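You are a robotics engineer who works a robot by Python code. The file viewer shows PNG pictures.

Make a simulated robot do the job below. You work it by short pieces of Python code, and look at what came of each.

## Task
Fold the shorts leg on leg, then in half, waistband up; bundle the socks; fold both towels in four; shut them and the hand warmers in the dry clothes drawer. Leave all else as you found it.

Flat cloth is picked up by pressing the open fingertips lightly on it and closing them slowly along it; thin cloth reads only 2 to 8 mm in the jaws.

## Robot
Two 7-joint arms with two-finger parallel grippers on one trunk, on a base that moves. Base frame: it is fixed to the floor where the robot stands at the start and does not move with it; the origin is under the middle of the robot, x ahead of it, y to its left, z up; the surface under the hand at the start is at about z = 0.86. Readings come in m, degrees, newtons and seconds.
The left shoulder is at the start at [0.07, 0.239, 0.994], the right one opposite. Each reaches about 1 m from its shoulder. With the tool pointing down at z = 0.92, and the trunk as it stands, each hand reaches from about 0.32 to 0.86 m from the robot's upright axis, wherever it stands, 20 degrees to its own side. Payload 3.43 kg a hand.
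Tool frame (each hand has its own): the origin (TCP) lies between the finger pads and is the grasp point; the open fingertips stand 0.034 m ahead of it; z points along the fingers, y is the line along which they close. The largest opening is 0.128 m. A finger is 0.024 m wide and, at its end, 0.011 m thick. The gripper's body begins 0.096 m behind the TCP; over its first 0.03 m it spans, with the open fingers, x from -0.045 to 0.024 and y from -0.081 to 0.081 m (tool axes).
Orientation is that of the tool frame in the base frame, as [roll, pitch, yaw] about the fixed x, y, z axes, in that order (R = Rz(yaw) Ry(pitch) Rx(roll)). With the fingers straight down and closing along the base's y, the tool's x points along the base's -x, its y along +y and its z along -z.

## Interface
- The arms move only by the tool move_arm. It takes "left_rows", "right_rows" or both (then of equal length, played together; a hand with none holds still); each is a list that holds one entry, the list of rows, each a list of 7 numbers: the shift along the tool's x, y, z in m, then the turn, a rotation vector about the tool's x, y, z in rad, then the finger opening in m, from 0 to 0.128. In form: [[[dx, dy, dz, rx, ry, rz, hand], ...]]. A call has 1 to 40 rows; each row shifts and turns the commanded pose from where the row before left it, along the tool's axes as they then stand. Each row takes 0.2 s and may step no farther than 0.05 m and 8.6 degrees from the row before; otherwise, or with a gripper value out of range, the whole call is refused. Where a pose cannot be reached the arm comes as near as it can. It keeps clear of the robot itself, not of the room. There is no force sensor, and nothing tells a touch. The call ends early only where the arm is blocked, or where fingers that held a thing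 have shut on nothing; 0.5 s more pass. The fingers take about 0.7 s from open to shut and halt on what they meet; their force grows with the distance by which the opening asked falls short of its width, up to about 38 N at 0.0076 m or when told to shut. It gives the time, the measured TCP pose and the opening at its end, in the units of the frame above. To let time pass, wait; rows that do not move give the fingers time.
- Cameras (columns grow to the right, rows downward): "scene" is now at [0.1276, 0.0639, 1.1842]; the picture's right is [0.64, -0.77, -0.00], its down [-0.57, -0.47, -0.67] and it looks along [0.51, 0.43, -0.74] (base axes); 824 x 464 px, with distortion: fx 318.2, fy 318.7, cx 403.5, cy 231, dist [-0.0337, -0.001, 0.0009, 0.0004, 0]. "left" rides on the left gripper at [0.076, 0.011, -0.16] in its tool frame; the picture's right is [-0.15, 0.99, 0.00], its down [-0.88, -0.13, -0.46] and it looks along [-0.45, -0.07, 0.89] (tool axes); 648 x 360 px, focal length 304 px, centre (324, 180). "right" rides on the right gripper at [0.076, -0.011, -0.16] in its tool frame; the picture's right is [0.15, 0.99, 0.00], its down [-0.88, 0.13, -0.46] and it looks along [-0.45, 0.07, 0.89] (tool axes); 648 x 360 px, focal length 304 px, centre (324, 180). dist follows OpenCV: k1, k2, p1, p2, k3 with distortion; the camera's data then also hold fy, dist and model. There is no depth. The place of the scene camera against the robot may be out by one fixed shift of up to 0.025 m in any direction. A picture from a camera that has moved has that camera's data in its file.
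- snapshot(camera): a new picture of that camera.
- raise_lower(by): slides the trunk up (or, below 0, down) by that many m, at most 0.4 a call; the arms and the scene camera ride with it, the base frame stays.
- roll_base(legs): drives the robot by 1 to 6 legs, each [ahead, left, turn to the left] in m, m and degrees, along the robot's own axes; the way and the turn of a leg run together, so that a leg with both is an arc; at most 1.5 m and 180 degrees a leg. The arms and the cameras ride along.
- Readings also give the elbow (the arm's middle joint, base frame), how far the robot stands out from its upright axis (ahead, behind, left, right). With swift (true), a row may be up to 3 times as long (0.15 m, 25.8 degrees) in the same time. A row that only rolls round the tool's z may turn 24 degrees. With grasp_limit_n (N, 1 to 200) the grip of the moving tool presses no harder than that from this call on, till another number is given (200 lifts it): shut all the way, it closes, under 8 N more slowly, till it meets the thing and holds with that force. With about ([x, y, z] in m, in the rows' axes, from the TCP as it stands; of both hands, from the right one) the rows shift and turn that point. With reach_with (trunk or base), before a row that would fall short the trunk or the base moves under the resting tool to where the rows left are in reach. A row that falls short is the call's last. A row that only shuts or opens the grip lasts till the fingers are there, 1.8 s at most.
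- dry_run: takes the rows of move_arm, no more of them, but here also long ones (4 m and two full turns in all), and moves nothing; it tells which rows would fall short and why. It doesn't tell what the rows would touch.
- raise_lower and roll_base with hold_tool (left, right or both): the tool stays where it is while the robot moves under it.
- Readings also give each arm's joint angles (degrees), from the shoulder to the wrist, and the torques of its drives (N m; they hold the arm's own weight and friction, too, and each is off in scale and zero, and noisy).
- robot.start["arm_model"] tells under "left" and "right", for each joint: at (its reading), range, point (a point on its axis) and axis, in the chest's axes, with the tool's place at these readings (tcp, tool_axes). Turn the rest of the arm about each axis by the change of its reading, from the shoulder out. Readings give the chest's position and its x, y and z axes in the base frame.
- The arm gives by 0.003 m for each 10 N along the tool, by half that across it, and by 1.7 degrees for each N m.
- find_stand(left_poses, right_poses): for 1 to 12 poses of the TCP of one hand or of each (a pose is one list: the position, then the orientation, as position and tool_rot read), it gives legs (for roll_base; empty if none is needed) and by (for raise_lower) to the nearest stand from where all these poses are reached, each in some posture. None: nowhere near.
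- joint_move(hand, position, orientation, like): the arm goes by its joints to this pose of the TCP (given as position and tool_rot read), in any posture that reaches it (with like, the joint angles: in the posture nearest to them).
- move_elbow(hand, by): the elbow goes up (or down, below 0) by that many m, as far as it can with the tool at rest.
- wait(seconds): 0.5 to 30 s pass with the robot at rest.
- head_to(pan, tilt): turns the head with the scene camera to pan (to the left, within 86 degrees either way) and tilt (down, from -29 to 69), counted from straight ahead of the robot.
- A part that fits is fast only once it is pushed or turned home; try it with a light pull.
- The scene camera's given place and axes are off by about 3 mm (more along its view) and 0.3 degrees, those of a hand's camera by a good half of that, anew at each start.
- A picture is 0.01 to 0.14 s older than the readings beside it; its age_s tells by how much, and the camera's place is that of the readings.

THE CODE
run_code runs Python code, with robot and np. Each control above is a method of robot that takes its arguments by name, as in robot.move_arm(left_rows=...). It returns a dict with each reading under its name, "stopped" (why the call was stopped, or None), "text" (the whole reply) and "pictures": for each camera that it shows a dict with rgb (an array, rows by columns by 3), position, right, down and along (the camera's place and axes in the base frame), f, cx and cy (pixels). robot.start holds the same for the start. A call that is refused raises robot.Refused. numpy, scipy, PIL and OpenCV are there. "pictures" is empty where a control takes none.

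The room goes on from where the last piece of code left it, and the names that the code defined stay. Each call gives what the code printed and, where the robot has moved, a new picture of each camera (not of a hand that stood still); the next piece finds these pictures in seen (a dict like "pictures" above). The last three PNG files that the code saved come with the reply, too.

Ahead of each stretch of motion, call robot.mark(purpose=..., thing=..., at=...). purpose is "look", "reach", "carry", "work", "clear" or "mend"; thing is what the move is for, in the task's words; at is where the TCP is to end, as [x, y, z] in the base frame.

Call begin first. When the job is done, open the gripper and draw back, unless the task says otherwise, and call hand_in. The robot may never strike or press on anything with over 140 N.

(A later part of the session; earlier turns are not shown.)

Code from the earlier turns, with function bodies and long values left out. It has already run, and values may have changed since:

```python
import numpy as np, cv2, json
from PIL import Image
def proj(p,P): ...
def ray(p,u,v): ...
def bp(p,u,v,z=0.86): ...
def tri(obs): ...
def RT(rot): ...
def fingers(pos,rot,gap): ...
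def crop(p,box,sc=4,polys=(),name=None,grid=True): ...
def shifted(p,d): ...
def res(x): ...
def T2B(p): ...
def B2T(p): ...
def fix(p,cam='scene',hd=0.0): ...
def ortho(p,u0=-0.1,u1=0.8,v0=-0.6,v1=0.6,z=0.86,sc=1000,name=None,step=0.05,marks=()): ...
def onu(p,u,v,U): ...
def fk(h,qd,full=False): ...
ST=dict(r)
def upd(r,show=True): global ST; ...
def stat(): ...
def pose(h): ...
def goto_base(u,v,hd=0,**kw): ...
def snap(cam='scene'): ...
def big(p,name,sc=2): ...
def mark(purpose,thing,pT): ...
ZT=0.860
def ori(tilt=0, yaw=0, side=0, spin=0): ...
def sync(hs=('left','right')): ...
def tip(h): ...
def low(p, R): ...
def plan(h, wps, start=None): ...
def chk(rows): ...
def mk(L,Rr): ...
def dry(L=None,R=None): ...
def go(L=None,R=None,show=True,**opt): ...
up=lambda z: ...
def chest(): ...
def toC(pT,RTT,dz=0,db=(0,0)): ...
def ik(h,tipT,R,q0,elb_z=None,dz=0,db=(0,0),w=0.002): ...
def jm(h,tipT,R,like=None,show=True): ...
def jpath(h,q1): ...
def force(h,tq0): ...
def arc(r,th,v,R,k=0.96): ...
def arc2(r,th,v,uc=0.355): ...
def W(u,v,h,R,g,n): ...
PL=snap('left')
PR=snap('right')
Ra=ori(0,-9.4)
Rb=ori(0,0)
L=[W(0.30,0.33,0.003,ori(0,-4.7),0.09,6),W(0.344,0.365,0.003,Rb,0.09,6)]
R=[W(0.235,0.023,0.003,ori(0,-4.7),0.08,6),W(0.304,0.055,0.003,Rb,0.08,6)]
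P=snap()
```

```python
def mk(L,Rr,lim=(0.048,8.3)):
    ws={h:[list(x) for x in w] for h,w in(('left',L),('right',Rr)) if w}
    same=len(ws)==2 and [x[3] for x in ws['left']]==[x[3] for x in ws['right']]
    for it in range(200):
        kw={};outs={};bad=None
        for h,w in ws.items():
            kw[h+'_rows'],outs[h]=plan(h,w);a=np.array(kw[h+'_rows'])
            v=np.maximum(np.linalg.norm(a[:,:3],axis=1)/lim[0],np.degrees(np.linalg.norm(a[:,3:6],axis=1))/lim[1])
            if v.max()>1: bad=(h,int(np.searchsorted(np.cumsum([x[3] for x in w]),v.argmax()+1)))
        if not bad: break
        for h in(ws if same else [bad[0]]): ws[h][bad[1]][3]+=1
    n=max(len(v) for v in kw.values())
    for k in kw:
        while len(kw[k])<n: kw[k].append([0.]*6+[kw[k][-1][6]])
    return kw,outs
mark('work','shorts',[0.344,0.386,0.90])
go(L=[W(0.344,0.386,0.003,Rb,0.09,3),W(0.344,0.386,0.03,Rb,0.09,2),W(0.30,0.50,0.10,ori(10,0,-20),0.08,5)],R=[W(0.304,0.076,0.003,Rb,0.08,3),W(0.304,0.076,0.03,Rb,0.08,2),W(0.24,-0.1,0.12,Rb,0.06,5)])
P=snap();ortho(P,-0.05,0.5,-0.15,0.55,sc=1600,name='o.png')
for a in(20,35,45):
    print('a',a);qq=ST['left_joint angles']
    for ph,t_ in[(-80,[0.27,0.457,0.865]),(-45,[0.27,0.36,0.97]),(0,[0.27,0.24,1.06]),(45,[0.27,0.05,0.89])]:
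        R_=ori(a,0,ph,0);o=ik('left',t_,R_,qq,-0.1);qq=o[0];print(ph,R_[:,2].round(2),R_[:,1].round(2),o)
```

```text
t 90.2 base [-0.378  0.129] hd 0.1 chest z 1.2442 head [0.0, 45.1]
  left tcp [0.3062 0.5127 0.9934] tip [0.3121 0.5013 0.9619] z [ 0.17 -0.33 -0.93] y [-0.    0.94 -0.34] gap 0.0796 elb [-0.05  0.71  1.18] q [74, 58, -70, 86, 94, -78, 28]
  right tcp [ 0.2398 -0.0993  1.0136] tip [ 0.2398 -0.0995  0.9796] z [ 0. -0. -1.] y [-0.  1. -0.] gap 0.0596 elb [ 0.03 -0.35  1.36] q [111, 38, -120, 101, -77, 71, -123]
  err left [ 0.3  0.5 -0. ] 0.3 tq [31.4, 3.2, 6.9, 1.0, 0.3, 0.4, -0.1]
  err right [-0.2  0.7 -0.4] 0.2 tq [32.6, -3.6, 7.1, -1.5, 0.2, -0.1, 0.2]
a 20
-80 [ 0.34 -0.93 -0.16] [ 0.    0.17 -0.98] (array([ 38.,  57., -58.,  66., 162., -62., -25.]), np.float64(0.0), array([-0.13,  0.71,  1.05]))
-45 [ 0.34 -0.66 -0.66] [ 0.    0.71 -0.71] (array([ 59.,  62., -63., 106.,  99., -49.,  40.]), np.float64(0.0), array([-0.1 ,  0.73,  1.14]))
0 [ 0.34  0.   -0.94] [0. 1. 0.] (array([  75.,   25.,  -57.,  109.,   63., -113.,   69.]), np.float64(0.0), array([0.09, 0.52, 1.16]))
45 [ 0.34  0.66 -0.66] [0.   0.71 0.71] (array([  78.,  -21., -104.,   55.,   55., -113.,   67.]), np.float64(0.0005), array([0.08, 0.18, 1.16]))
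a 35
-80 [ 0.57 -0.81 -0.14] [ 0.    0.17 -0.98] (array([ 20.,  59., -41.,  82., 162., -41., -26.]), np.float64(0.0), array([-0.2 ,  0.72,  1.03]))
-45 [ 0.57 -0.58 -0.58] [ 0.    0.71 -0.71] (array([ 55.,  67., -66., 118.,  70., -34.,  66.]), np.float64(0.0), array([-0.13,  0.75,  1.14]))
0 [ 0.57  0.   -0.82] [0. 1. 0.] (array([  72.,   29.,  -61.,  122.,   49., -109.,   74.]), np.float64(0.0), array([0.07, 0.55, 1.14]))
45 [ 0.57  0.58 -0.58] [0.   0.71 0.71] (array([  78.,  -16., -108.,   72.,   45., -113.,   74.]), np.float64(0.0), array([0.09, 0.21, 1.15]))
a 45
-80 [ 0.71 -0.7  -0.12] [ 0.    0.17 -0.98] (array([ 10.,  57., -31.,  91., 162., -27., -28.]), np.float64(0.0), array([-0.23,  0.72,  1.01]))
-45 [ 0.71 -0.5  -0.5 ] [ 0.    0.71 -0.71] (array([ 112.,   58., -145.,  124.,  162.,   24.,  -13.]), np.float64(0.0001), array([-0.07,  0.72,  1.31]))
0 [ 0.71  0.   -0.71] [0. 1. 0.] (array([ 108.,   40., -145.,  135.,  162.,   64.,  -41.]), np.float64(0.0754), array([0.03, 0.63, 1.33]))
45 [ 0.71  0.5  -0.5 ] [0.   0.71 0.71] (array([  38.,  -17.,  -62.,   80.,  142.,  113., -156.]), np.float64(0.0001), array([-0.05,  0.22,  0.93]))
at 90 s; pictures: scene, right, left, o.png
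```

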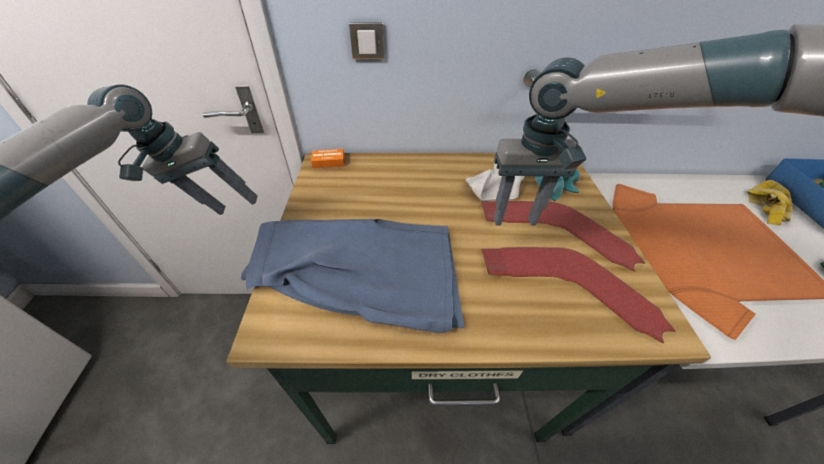

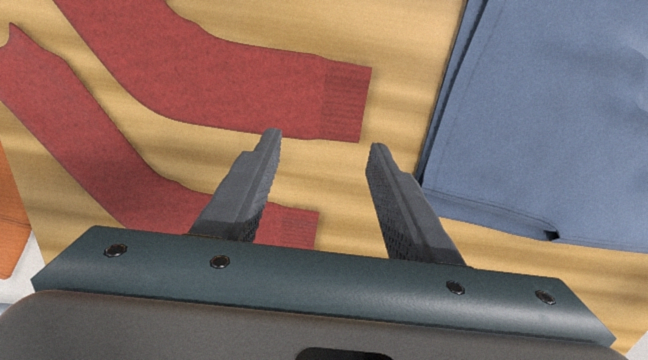

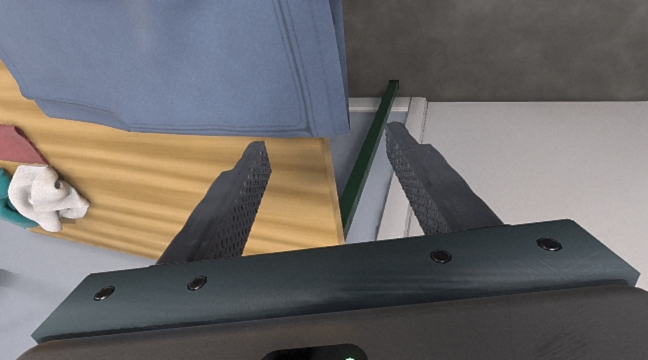

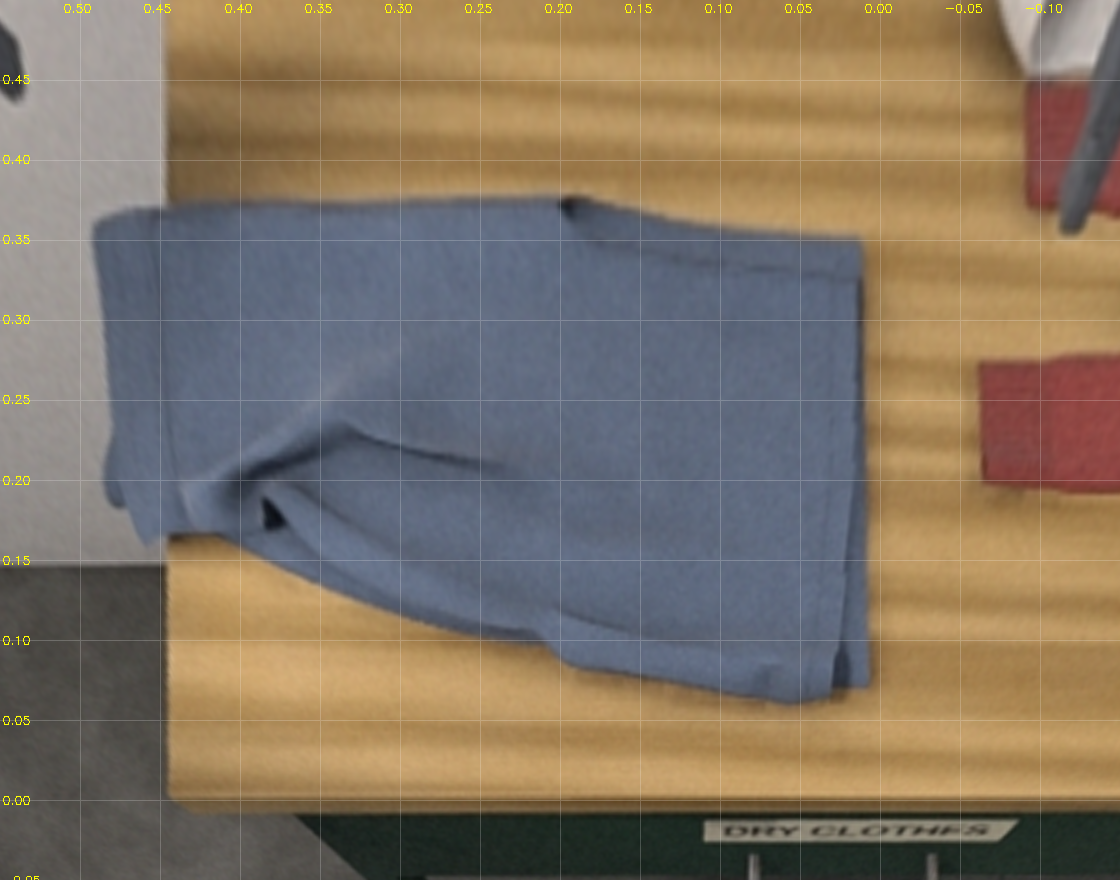

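```python
def X(u,v,h,R,g,n): return (np.array([u,v,ZT+h]),R,g,n)
ug=0.275
o_=lambda ph,a=20:ori(a,0,ph)
LA=[X(ug-0.015,0.54,0.04,o_(-60),0.07,6),X(ug-0.015,0.51,0.002,o_(-82),0.06,4)]
LB=[X(ug,0.459,0.002,o_(-82),0.06,4),X(ug,0.459,0.002,o_(-82),0.0,3)]
LC=[X(ug,0.385,0.10,o_(-52),0,5),X(ug,0.30,0.175,o_(-22),0,4),X(ug,0.24,0.19,o_(-5),0,3)]
LD=[X(ug,0.15,0.128,o_(15),0,4),X(ug,0.055,0.032,o_(38),0,6)]
r=dry(L=LA+LB+LC+LD)
if 'short' not in r['text']:
    mark('reach','shorts',[ug,0.49,0.867])
    go(L=LA)
```

```text
{'left_rows': (39, np.float64(0.036), np.float64(7.5))}
left hand would fall short: row 36, 37, 38, 39 (row 36: the arm would meet the other arm; short by 0.006 m and 1.0 degrees; the last pose is in reach with the trunk moved by 0.15 m; with reach_with the robot looks for a place from which the rows are in reach)
at 90 s; pictures: scene
```

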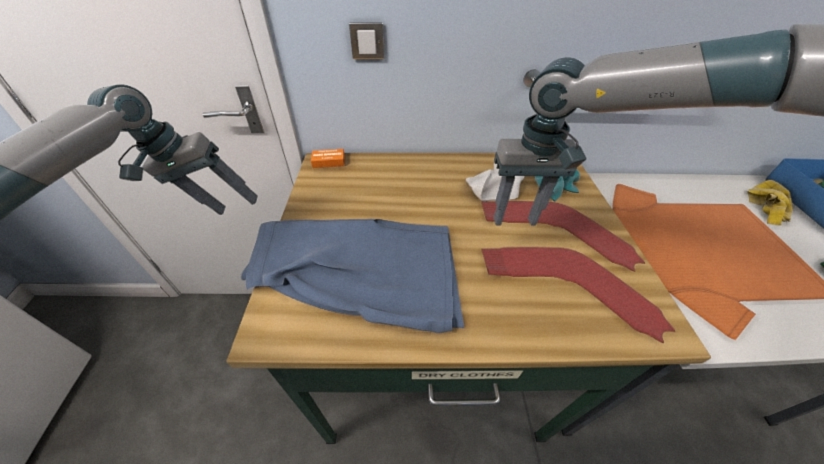

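```python
RA=[X(0.22,-0.37,0.13,ori(0),0.06,10)]
r=dry(L=LA+LB+LC+LD,R=RA)
if 'short' not in r['text']:
    mark('reach','shorts',[ug,0.54,0.867])
    go(L=LA,R=RA)
    P=snap();crop(P,(160,190,320,320),6,name='a.png')
```

```text
{'left_rows': (39, np.float64(0.036), np.float64(7.5)), 'right_rows': (39, np.float64(0.027), np.float64(0.0))}
every row is in reach
t 92.7 base [-0.378  0.129] hd 0.1 chest z 1.2437 head [0.0, 45.1]
  left tcp [0.2483 0.5419 0.8664] tip [0.2599 0.5103 0.862 ] z [ 0.34 -0.93 -0.13] y [-0.    0.14 -0.99] gap 0.0596 elb [-0.15  0.7   1.02] q [30, 53, -38, 58, 150, -75, -19]
  right tcp [ 0.2199 -0.3705  1.024 ] tip [ 0.2199 -0.3705  0.99  ] z [ 0. -0. -1.] y [-0.  1. -0.] gap 0.0596 elb [-0.1  -0.48  1.32] q [115, 63, -123, 92, -79, 79, -155]
  err left [-0.1  0.3 -0. ] 0.3 tq [23.0, 13.1, 5.0, 3.0, 0.8, -0.4, -0.1]
  err right [-0.1 -0.5  0. ] 0.0 tq [26.2, -10.8, 7.8, -1.6, -0.1, -0.0, 0.3]
at 93 s; pictures: scene, right, left, a.png
```

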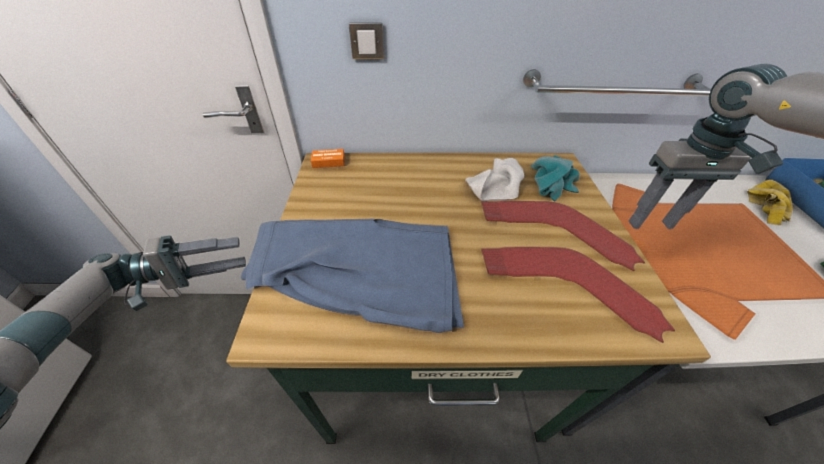

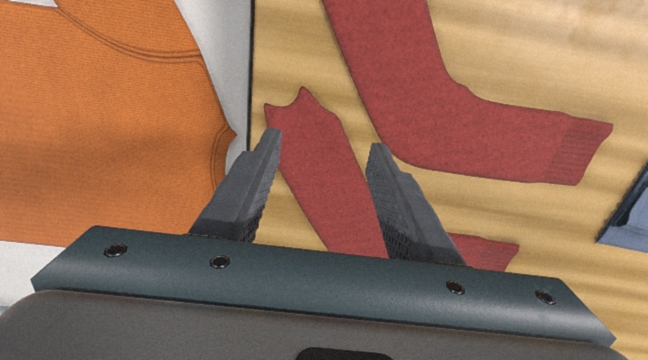

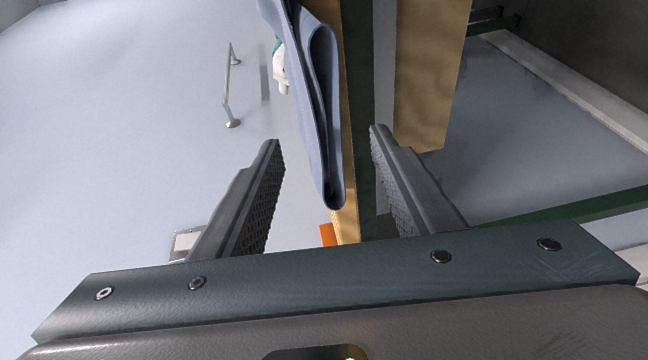

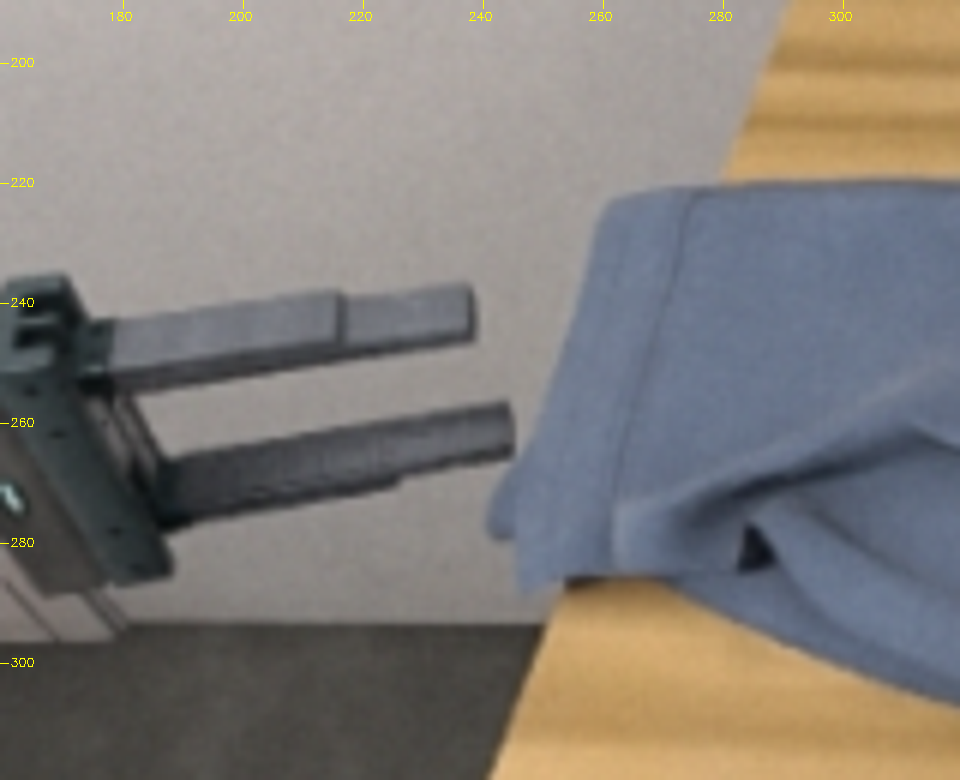

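```python
LB=[X(ug,0.460,0.002,o_(-82),0.06,4),X(ug,0.460,0.003,o_(-82),0.014,3),X(ug,0.460,0.003,o_(-82),0.0,1)]
mark('reach','shorts',[ug,0.49,0.867])
go(L=LB)
if ST['left_finger_gap']>0.002:
    mark('work','shorts',[ug,0.24,1.08])
    go(L=LC)
    P=snap();ortho(P,-0.05,0.5,-0.15,0.55,sc=1600,name='o.png')
```

```text
t 100.0 base [-0.378  0.129] hd 0.1 chest z 1.2433 head [0.0, 45.1]
  left tcp [0.2641 0.4906 0.868 ] tip [0.2756 0.4589 0.8637] z [ 0.34 -0.93 -0.13] y [ 0.    0.14 -0.99] gap 0.0062 elb [-0.14  0.68  0.99] q [27, 48, -31, 63, 142, -71, -14]
  right tcp [ 0.2199 -0.3704  1.0239] tip [ 0.2199 -0.3705  0.9899] z [ 0. -0. -1.] y [-0.  1. -0.] gap 0.0596 elb [-0.1  -0.48  1.32] q [115, 63, -123, 92, -79, 79, -155]
  err left [ 0.7 -1.   0.6] 0.3 tq [21.9, 12.4, 4.3, 3.0, 0.4, -0.0, -0.1]
t 104.1 base [-0.378  0.129] hd 0.1 chest z 1.2437 head [0.0, 45.1]
  left tcp [0.2643 0.243  1.0821] tip [0.276  0.2402 1.0503] z [ 0.34 -0.08 -0.94] y [ 0.    1.   -0.09] gap 0.0051 elb [0.07 0.57 1.2 ] q [82, 32, -70, 110, 71, -97, 73]
  right tcp [ 0.2201 -0.3712  1.0235] tip [ 0.2201 -0.3712  0.9895] z [ 0. -0. -1.] y [-0.  1. -0.] gap 0.0596 elb [-0.1  -0.48  1.32] q [115, 63, -123, 92, -79, 79, -155]
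  err left [1.  0.2 0.3] 0.2 tq [35.3, 0.7, 7.3, 0.7, -0.2, 0.4, -0.2]
at 104 s; pictures: scene, left, o.png
```

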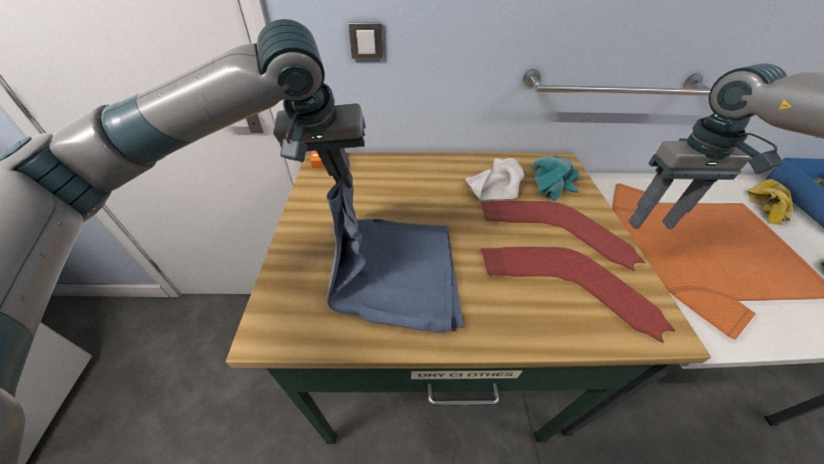

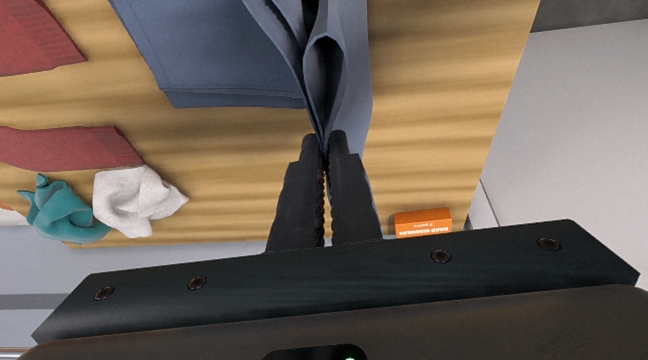

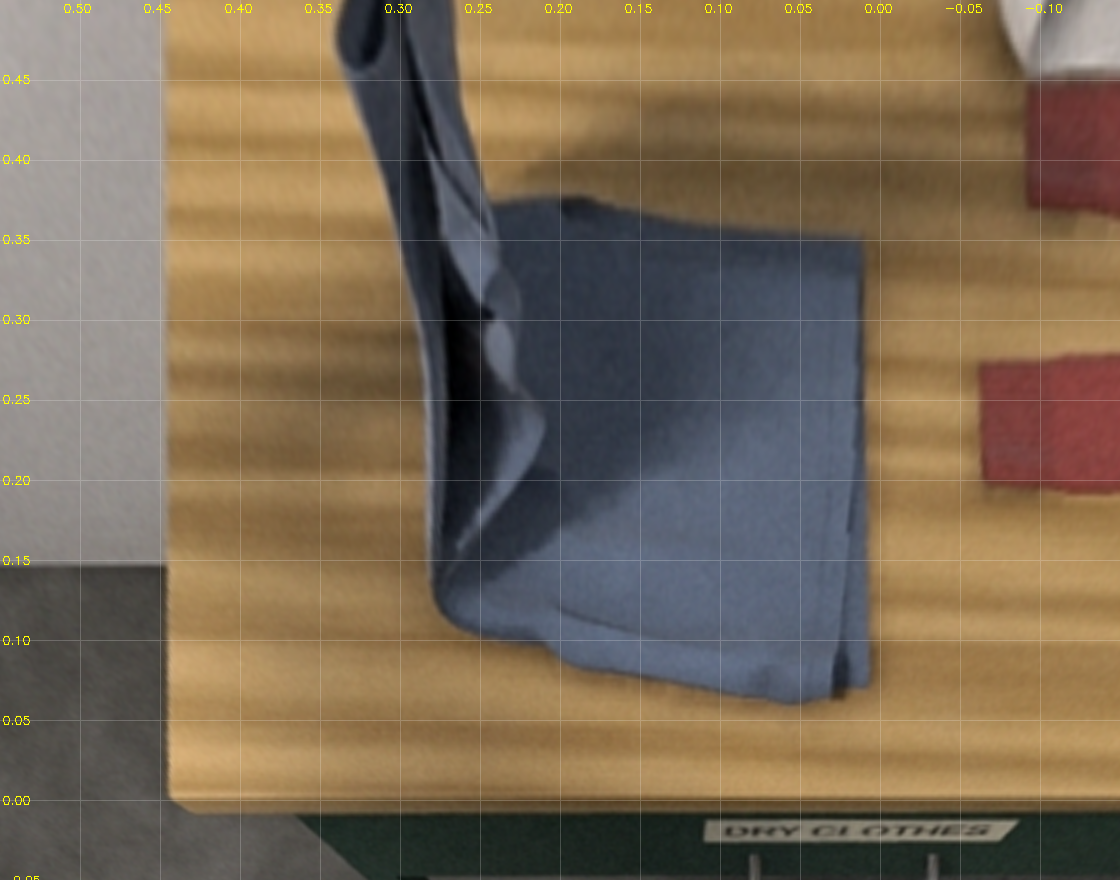

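```python
LD=[X(ug,0.15,0.135,o_(15),0,4),X(ug,0.05,0.032,o_(38),0,6)]
mark('work','shorts',[ug,0.03,0.92])
go(L=LD)
P=snap();ortho(P,-0.05,0.5,-0.15,0.55,sc=1600,name='o.png')
```

```text
t 107.0 base [-0.378  0.129] hd 0.1 chest z 1.244 head [0.0, 45.1]
  left tcp [0.2639 0.0313 0.9177] tip [0.2754 0.051  0.8925] z [ 0.34  0.58 -0.74] y [-0.    0.79  0.62] gap 0.0051 elb [0.09 0.21 1.2 ] q [85, -18, -110, 62, 68, -104, 74]
  right tcp [ 0.2202 -0.3705  1.0238] tip [ 0.2202 -0.3705  0.9898] z [ 0. -0. -1.] y [-0.  1. -0.] gap 0.0596 elb [-0.1  -0.48  1.32] q [114, 63, -122, 92, -80, 80, -154]
  err left [0.5 1.  0.5] 0.2 tq [35.6, -2.1, 5.2, -0.9, -0.3, -0.7, -0.2]
at 107 s; pictures: scene, left, o.png
```

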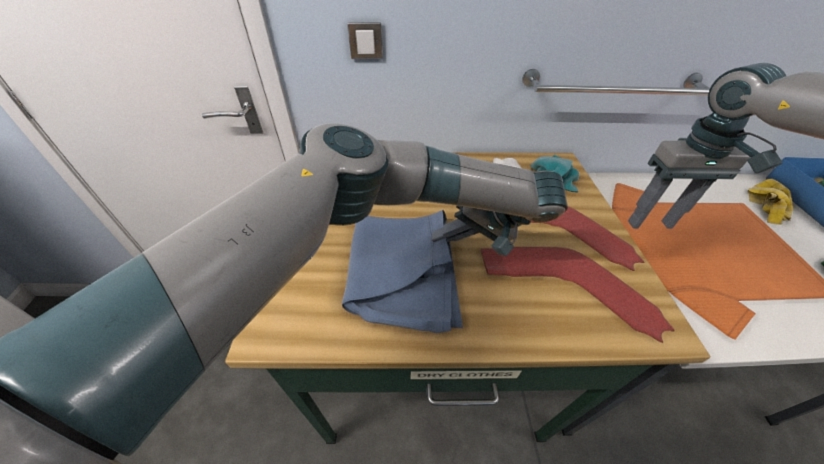

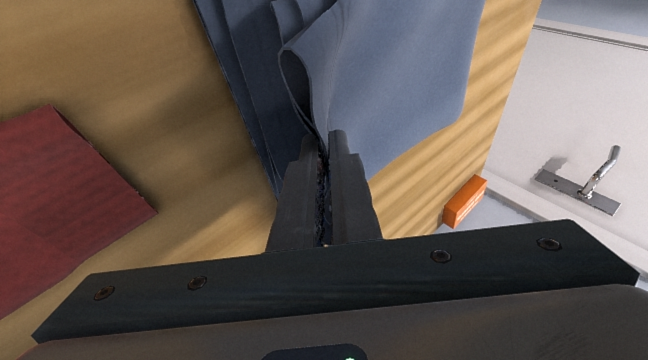

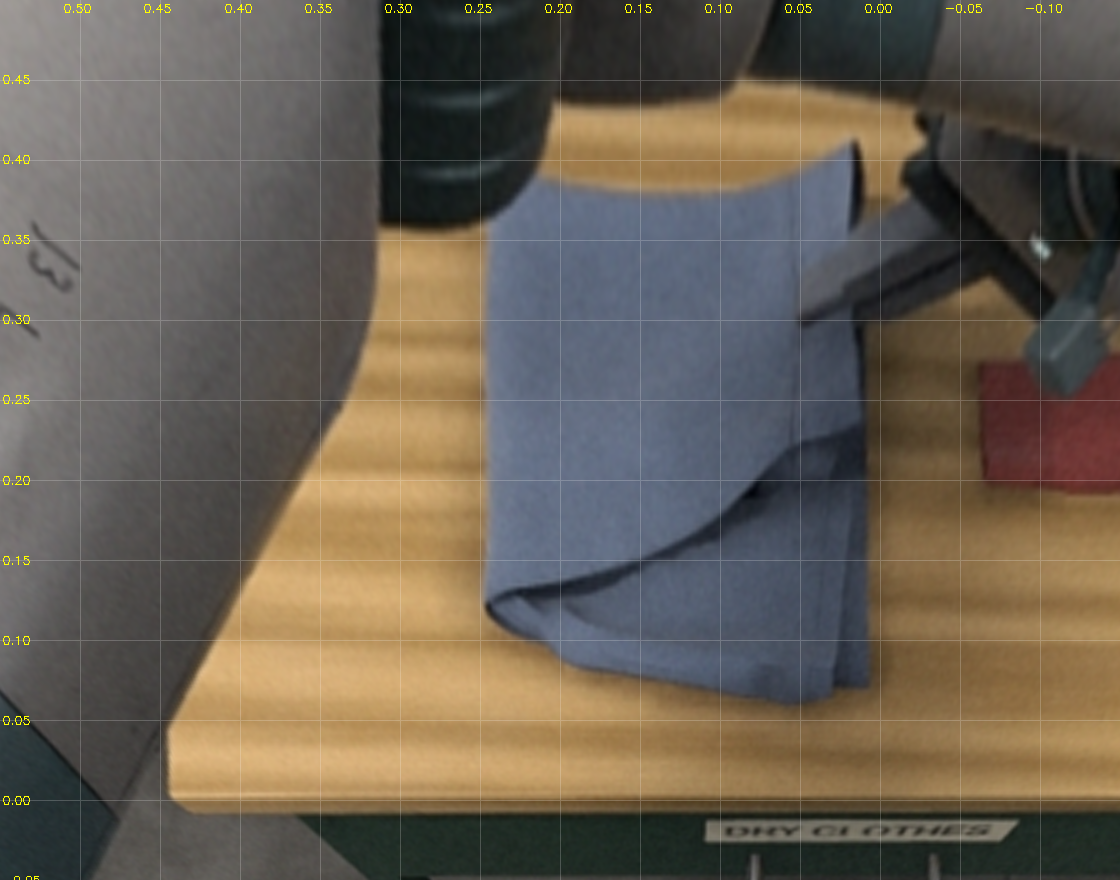

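```python
mark('clear','shorts',[0.2,0.25,1.08])
go(L=[X(ug,0.048,0.03,o_(38),0.025,2),X(ug-0.01,-0.005,0.05,o_(38),0.03,4),X(ug-0.03,0.0,0.12,o_(20,12),0.04,3),X(0.2,0.3,0.19,o_(0,5),0.06,8)])
upd(robot.head_to(pan=-12,tilt=50),False)
P=snap();ortho(P,-0.05,0.72,-0.5,0.45,sc=1500,name='o.png');PR=snap('right');big(PR,'a.png')
```

```text
t 108.9 base [-0.378  0.129] hd 0.1 chest z 1.2438 head [0.0, 45.1]
  left tcp [ 0.2573 -0.0154  0.9274] tip [0.2689 0.0042 0.9022] z [ 0.34  0.58 -0.74] y [0.   0.79 0.62] gap 0.029 elb [0.06 0.17 1.13] q [73, -23, -89, 53, 41, -116, 62]
  right tcp [ 0.2201 -0.3711  1.0235] tip [ 0.2201 -0.3711  0.9895] z [ 0. -0. -1.] y [-0.  1. -0.] gap 0.0596 elb [-0.1  -0.48  1.32] q [114, 63, -122, 92, -80, 80, -154]
  err left [  60.2 -315.4 -156.5] 40.7 tq [34.0, -4.6, 4.1, 1.5, -0.3, -0.9, -0.1]
  RESYNC left time_s: 108.9
left_position: [0.5676, 0.4062, 0.9274]
left_tool_rot: [140.3, 15.5, -171.0]
left_finger_gap: 0.029
left_joint angles: [73.0, -22.9, -88.6, 52.7, 41.0, -115.7, 62.4]
left_joint torques: [34.01, -4.56, 4.13, 1.52, -0.3, -0.86, -0.07]
left_elbow: [0.316, 0.505, 1.134]
left hand out of re
at 110 s; pictures: scene, left, o.png, a.png
```

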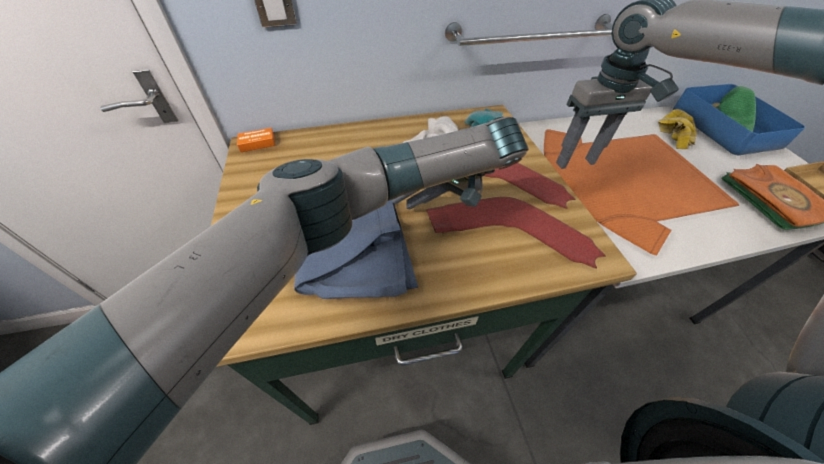

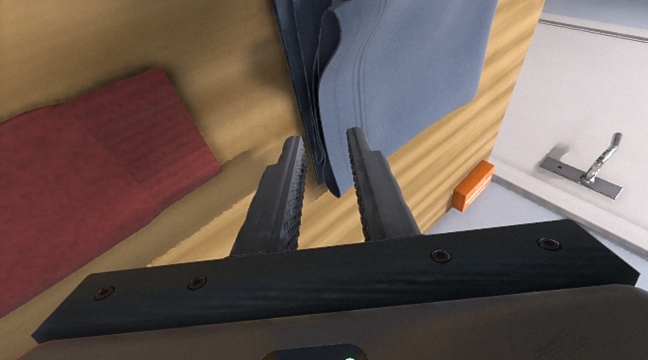

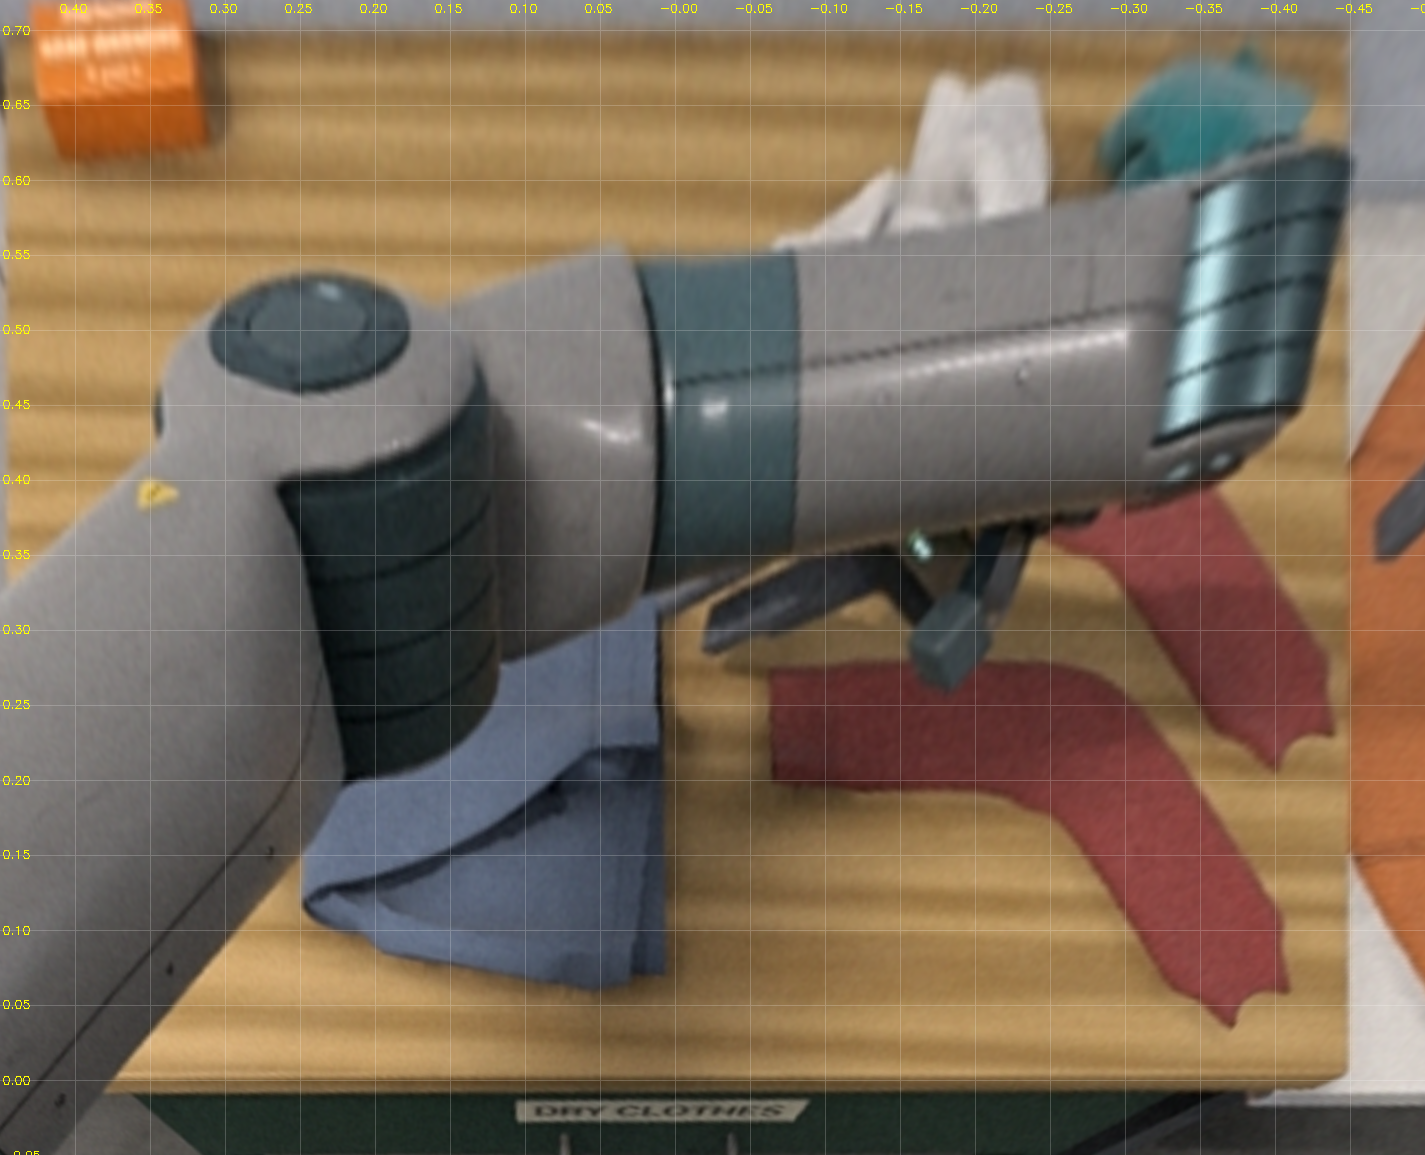

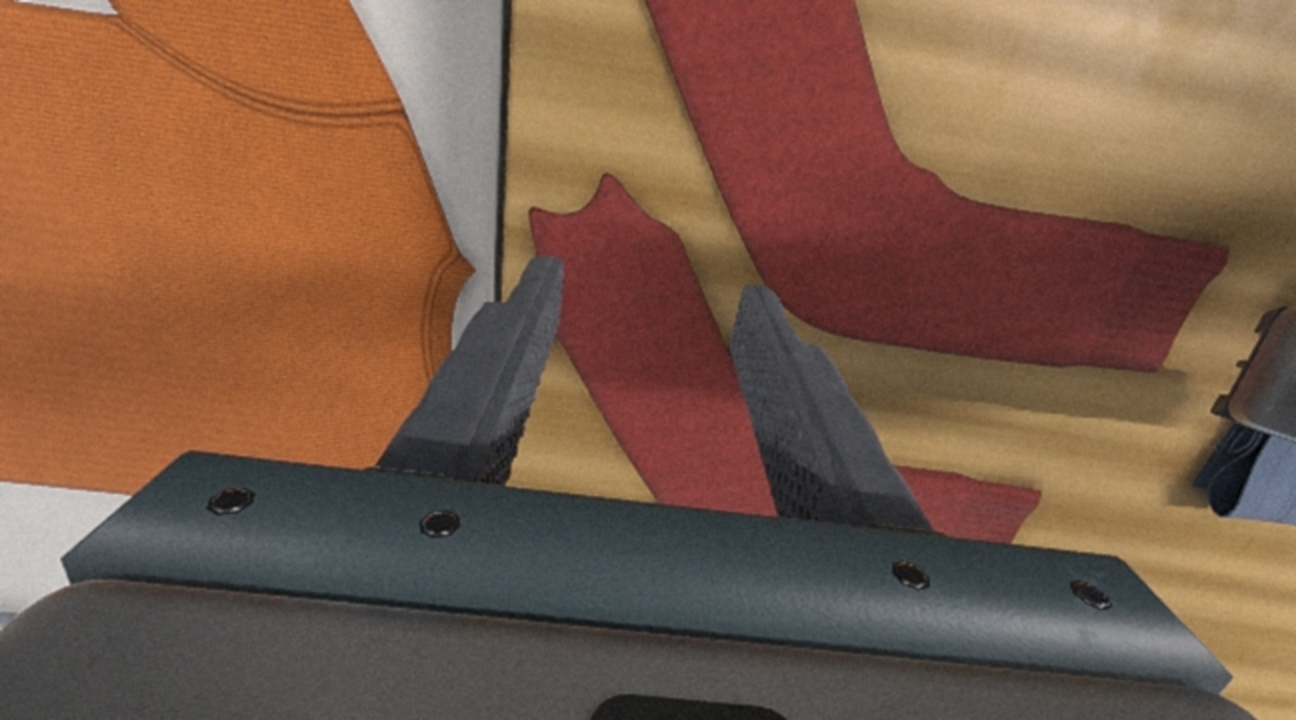

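```python
_go=go
def go(L=None,R=None,show=True,force=False,**opt):
    if not force:
        kw,outs=mk(L,R);r=robot.dry_run(**{k:[v] for k,v in kw.items()})
        if 'short' in r['text']: raise RuntimeError(r['text'])
    return _go(L,R,show,**opt)
mark('clear','shorts',[0.2,0.3,1.08])
go(L=[X(0.265,-0.002,0.10,o_(20,12),0.03,4),X(0.2,0.3,0.19,o_(0,5),0.06,8)])
P=snap();ortho(P,-0.05,0.72,-0.5,0.45,sc=1500,name='o.png');crop(P,(660,70,824,240),6,name='a.png')
```

```text
t 113.8 base [-0.378  0.129] hd 0.1 chest z 1.242 head [-11.9, 50.0]
  left tcp [0.1955 0.3003 1.0832] tip [0.1985 0.3002 1.0493] z [ 0.09 -0.   -1.  ] y [-0.  1. -0.] gap 0.0603 elb [0.05 0.61 1.26] q [92, 39, -80, 113, 91, -98, 74]
  right tcp [ 0.2201 -0.3715  1.023 ] tip [ 0.2201 -0.3716  0.989 ] z [ 0. -0. -1.] y [-0.  1. -0.] gap 0.0596 elb [-0.1  -0.48  1.32] q [114, 63, -122, 92, -80, 80, -155]
  err left [-1.5  0.3 -0.7] 0.2 tq [33.3, -0.6, 6.6, -0.6, 0.1, -0.1, -0.0]
at 114 s; pictures: scene, left, o.png, a.png
```

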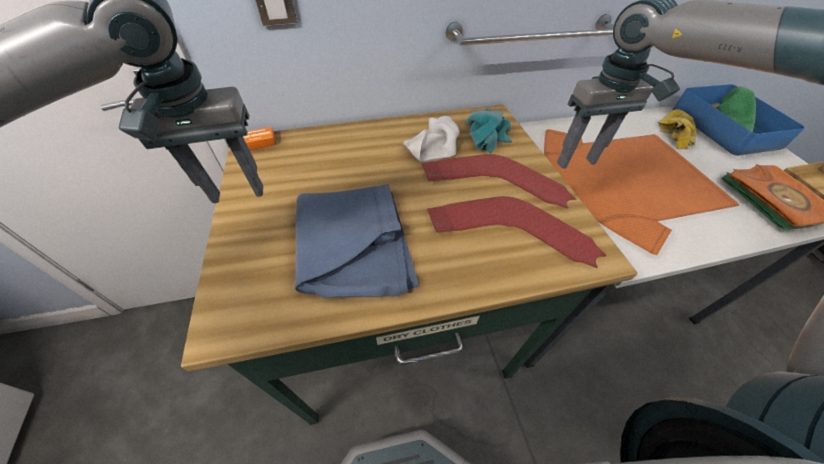

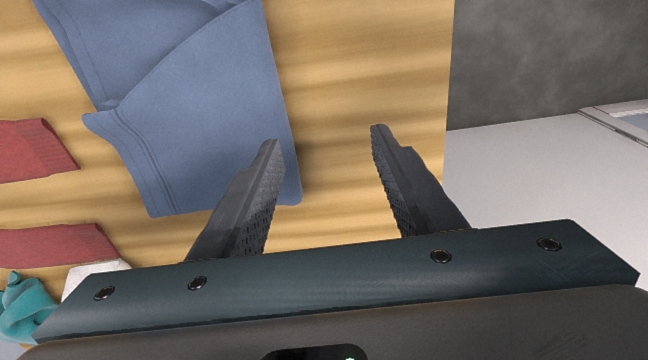

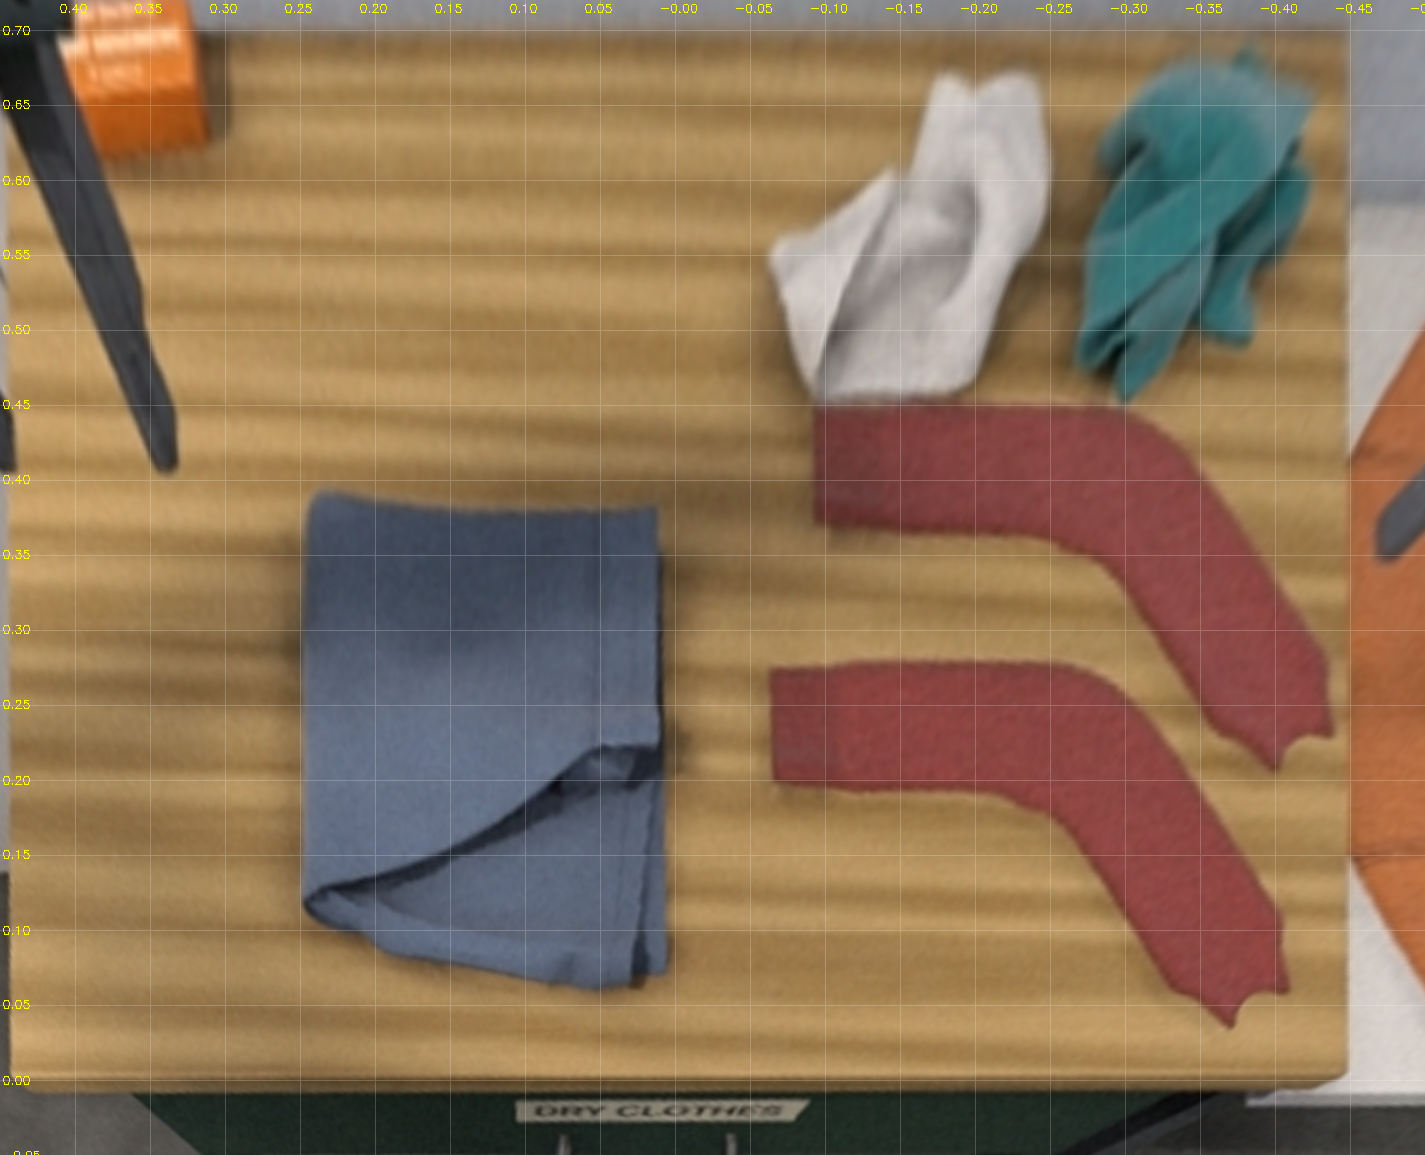

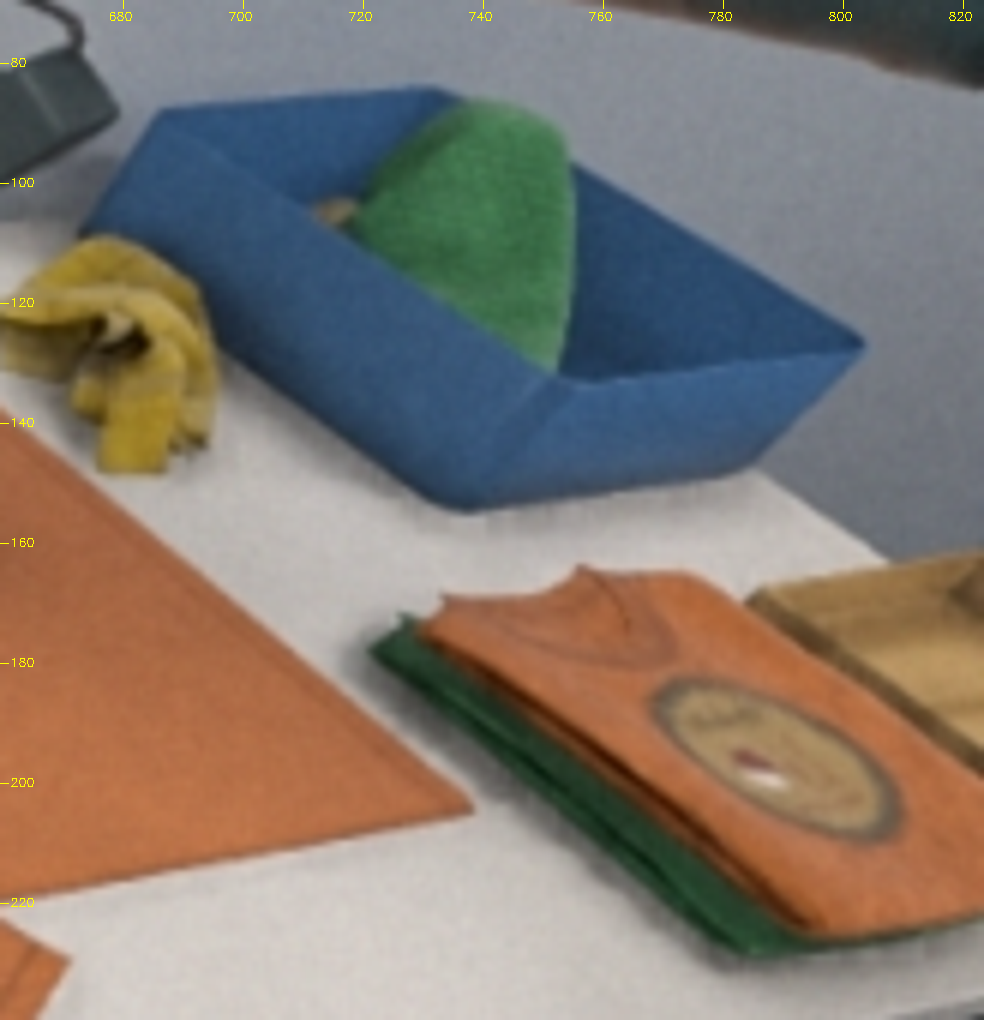

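```python
mark('reach','socks',[0.405,-0.125,0.92])
goto_base(-0.345,-0.19,hold_tool='right');sync()
upd(robot.head_to(pan=0,tilt=52),False)
Rf=ori(0,-56);Rc=ori(0,0)
go(L=[X(0.39,-0.115,0.07,Rc,0.04,6),X(0.405,-0.125,0.025,Rc,0.04,3)],R=[X(0.258,-0.39,0.07,Rf,0.04,6),X(0.262,-0.392,0.025,Rf,0.04,3)])
P=snap();PL=snap('left');PR=snap('right')
a=ortho(PL,0.25,0.52,-0.3,0.0,sc=2200,marks=[(0.405,-0.105),(0.405,-0.145)]);b=ortho(PR,0.13,0.40,-0.5,-0.2,sc=2200,marks=[(0.279,-0.381),(0.245,-0.403)])
Image.fromarray(np.hstack([a,b])).save('o.png')
```

```text
t 120.8 base [-0.345 -0.195] hd -0.3 chest z 1.2444 head [-11.9, 50.0]
  left tcp [ 0.2271 -0.02    1.0832] tip [ 0.2301 -0.02    1.0493] z [ 0.09 -0.   -1.  ] y [ 0.  1. -0.] gap 0.0603 elb [0.08 0.29 1.26] q [92, 39, -80, 113, 90, -98, 74]
  right tcp [ 0.2202 -0.3721  1.0236] tip [ 0.2202 -0.3721  0.9896] z [-0. -0. -1.] y [ 0.  1. -0.] gap 0.0596 elb [ 0.07 -0.66  1.36] q [111, 36, -117, 111, -79, 71, -111]
t 125.3 base [-0.345 -0.195] hd -0.3 chest z 1.2442 head [0.1, 51.9]
  left tcp [ 0.4052 -0.1256  0.9185] tip [ 0.4052 -0.1255  0.8845] z [-0.  0. -1.] y [-0.  1.  0.] gap 0.0403 elb [0.15 0.1  1.18] q [81, 12, -85, 59, 81, -87, 48]
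  right tcp [ 0.2627 -0.3921  0.9195] tip [ 0.2626 -0.3921  0.8855] z [-0. -0. -1.] y [ 0.83  0.56 -0.  ] gap 0.0396 elb [ 0.09 -0.64  1.31] q [103, 33, -124, 102, -84, 62, -60]
  err left [ 0.2 -0.6 -0.5] 0.1 tq [43.3, -0.3, 5.5, 1.0, 0.1, -0.1, -0.1]
  err right [ 0.7 -0.1  0.5] 0.1 tq [34.0, -2.6, 6.4, -1.1, 0.0, -0.2, 0.2]
at 125 s; pictures: scene, right, left, o.png
```

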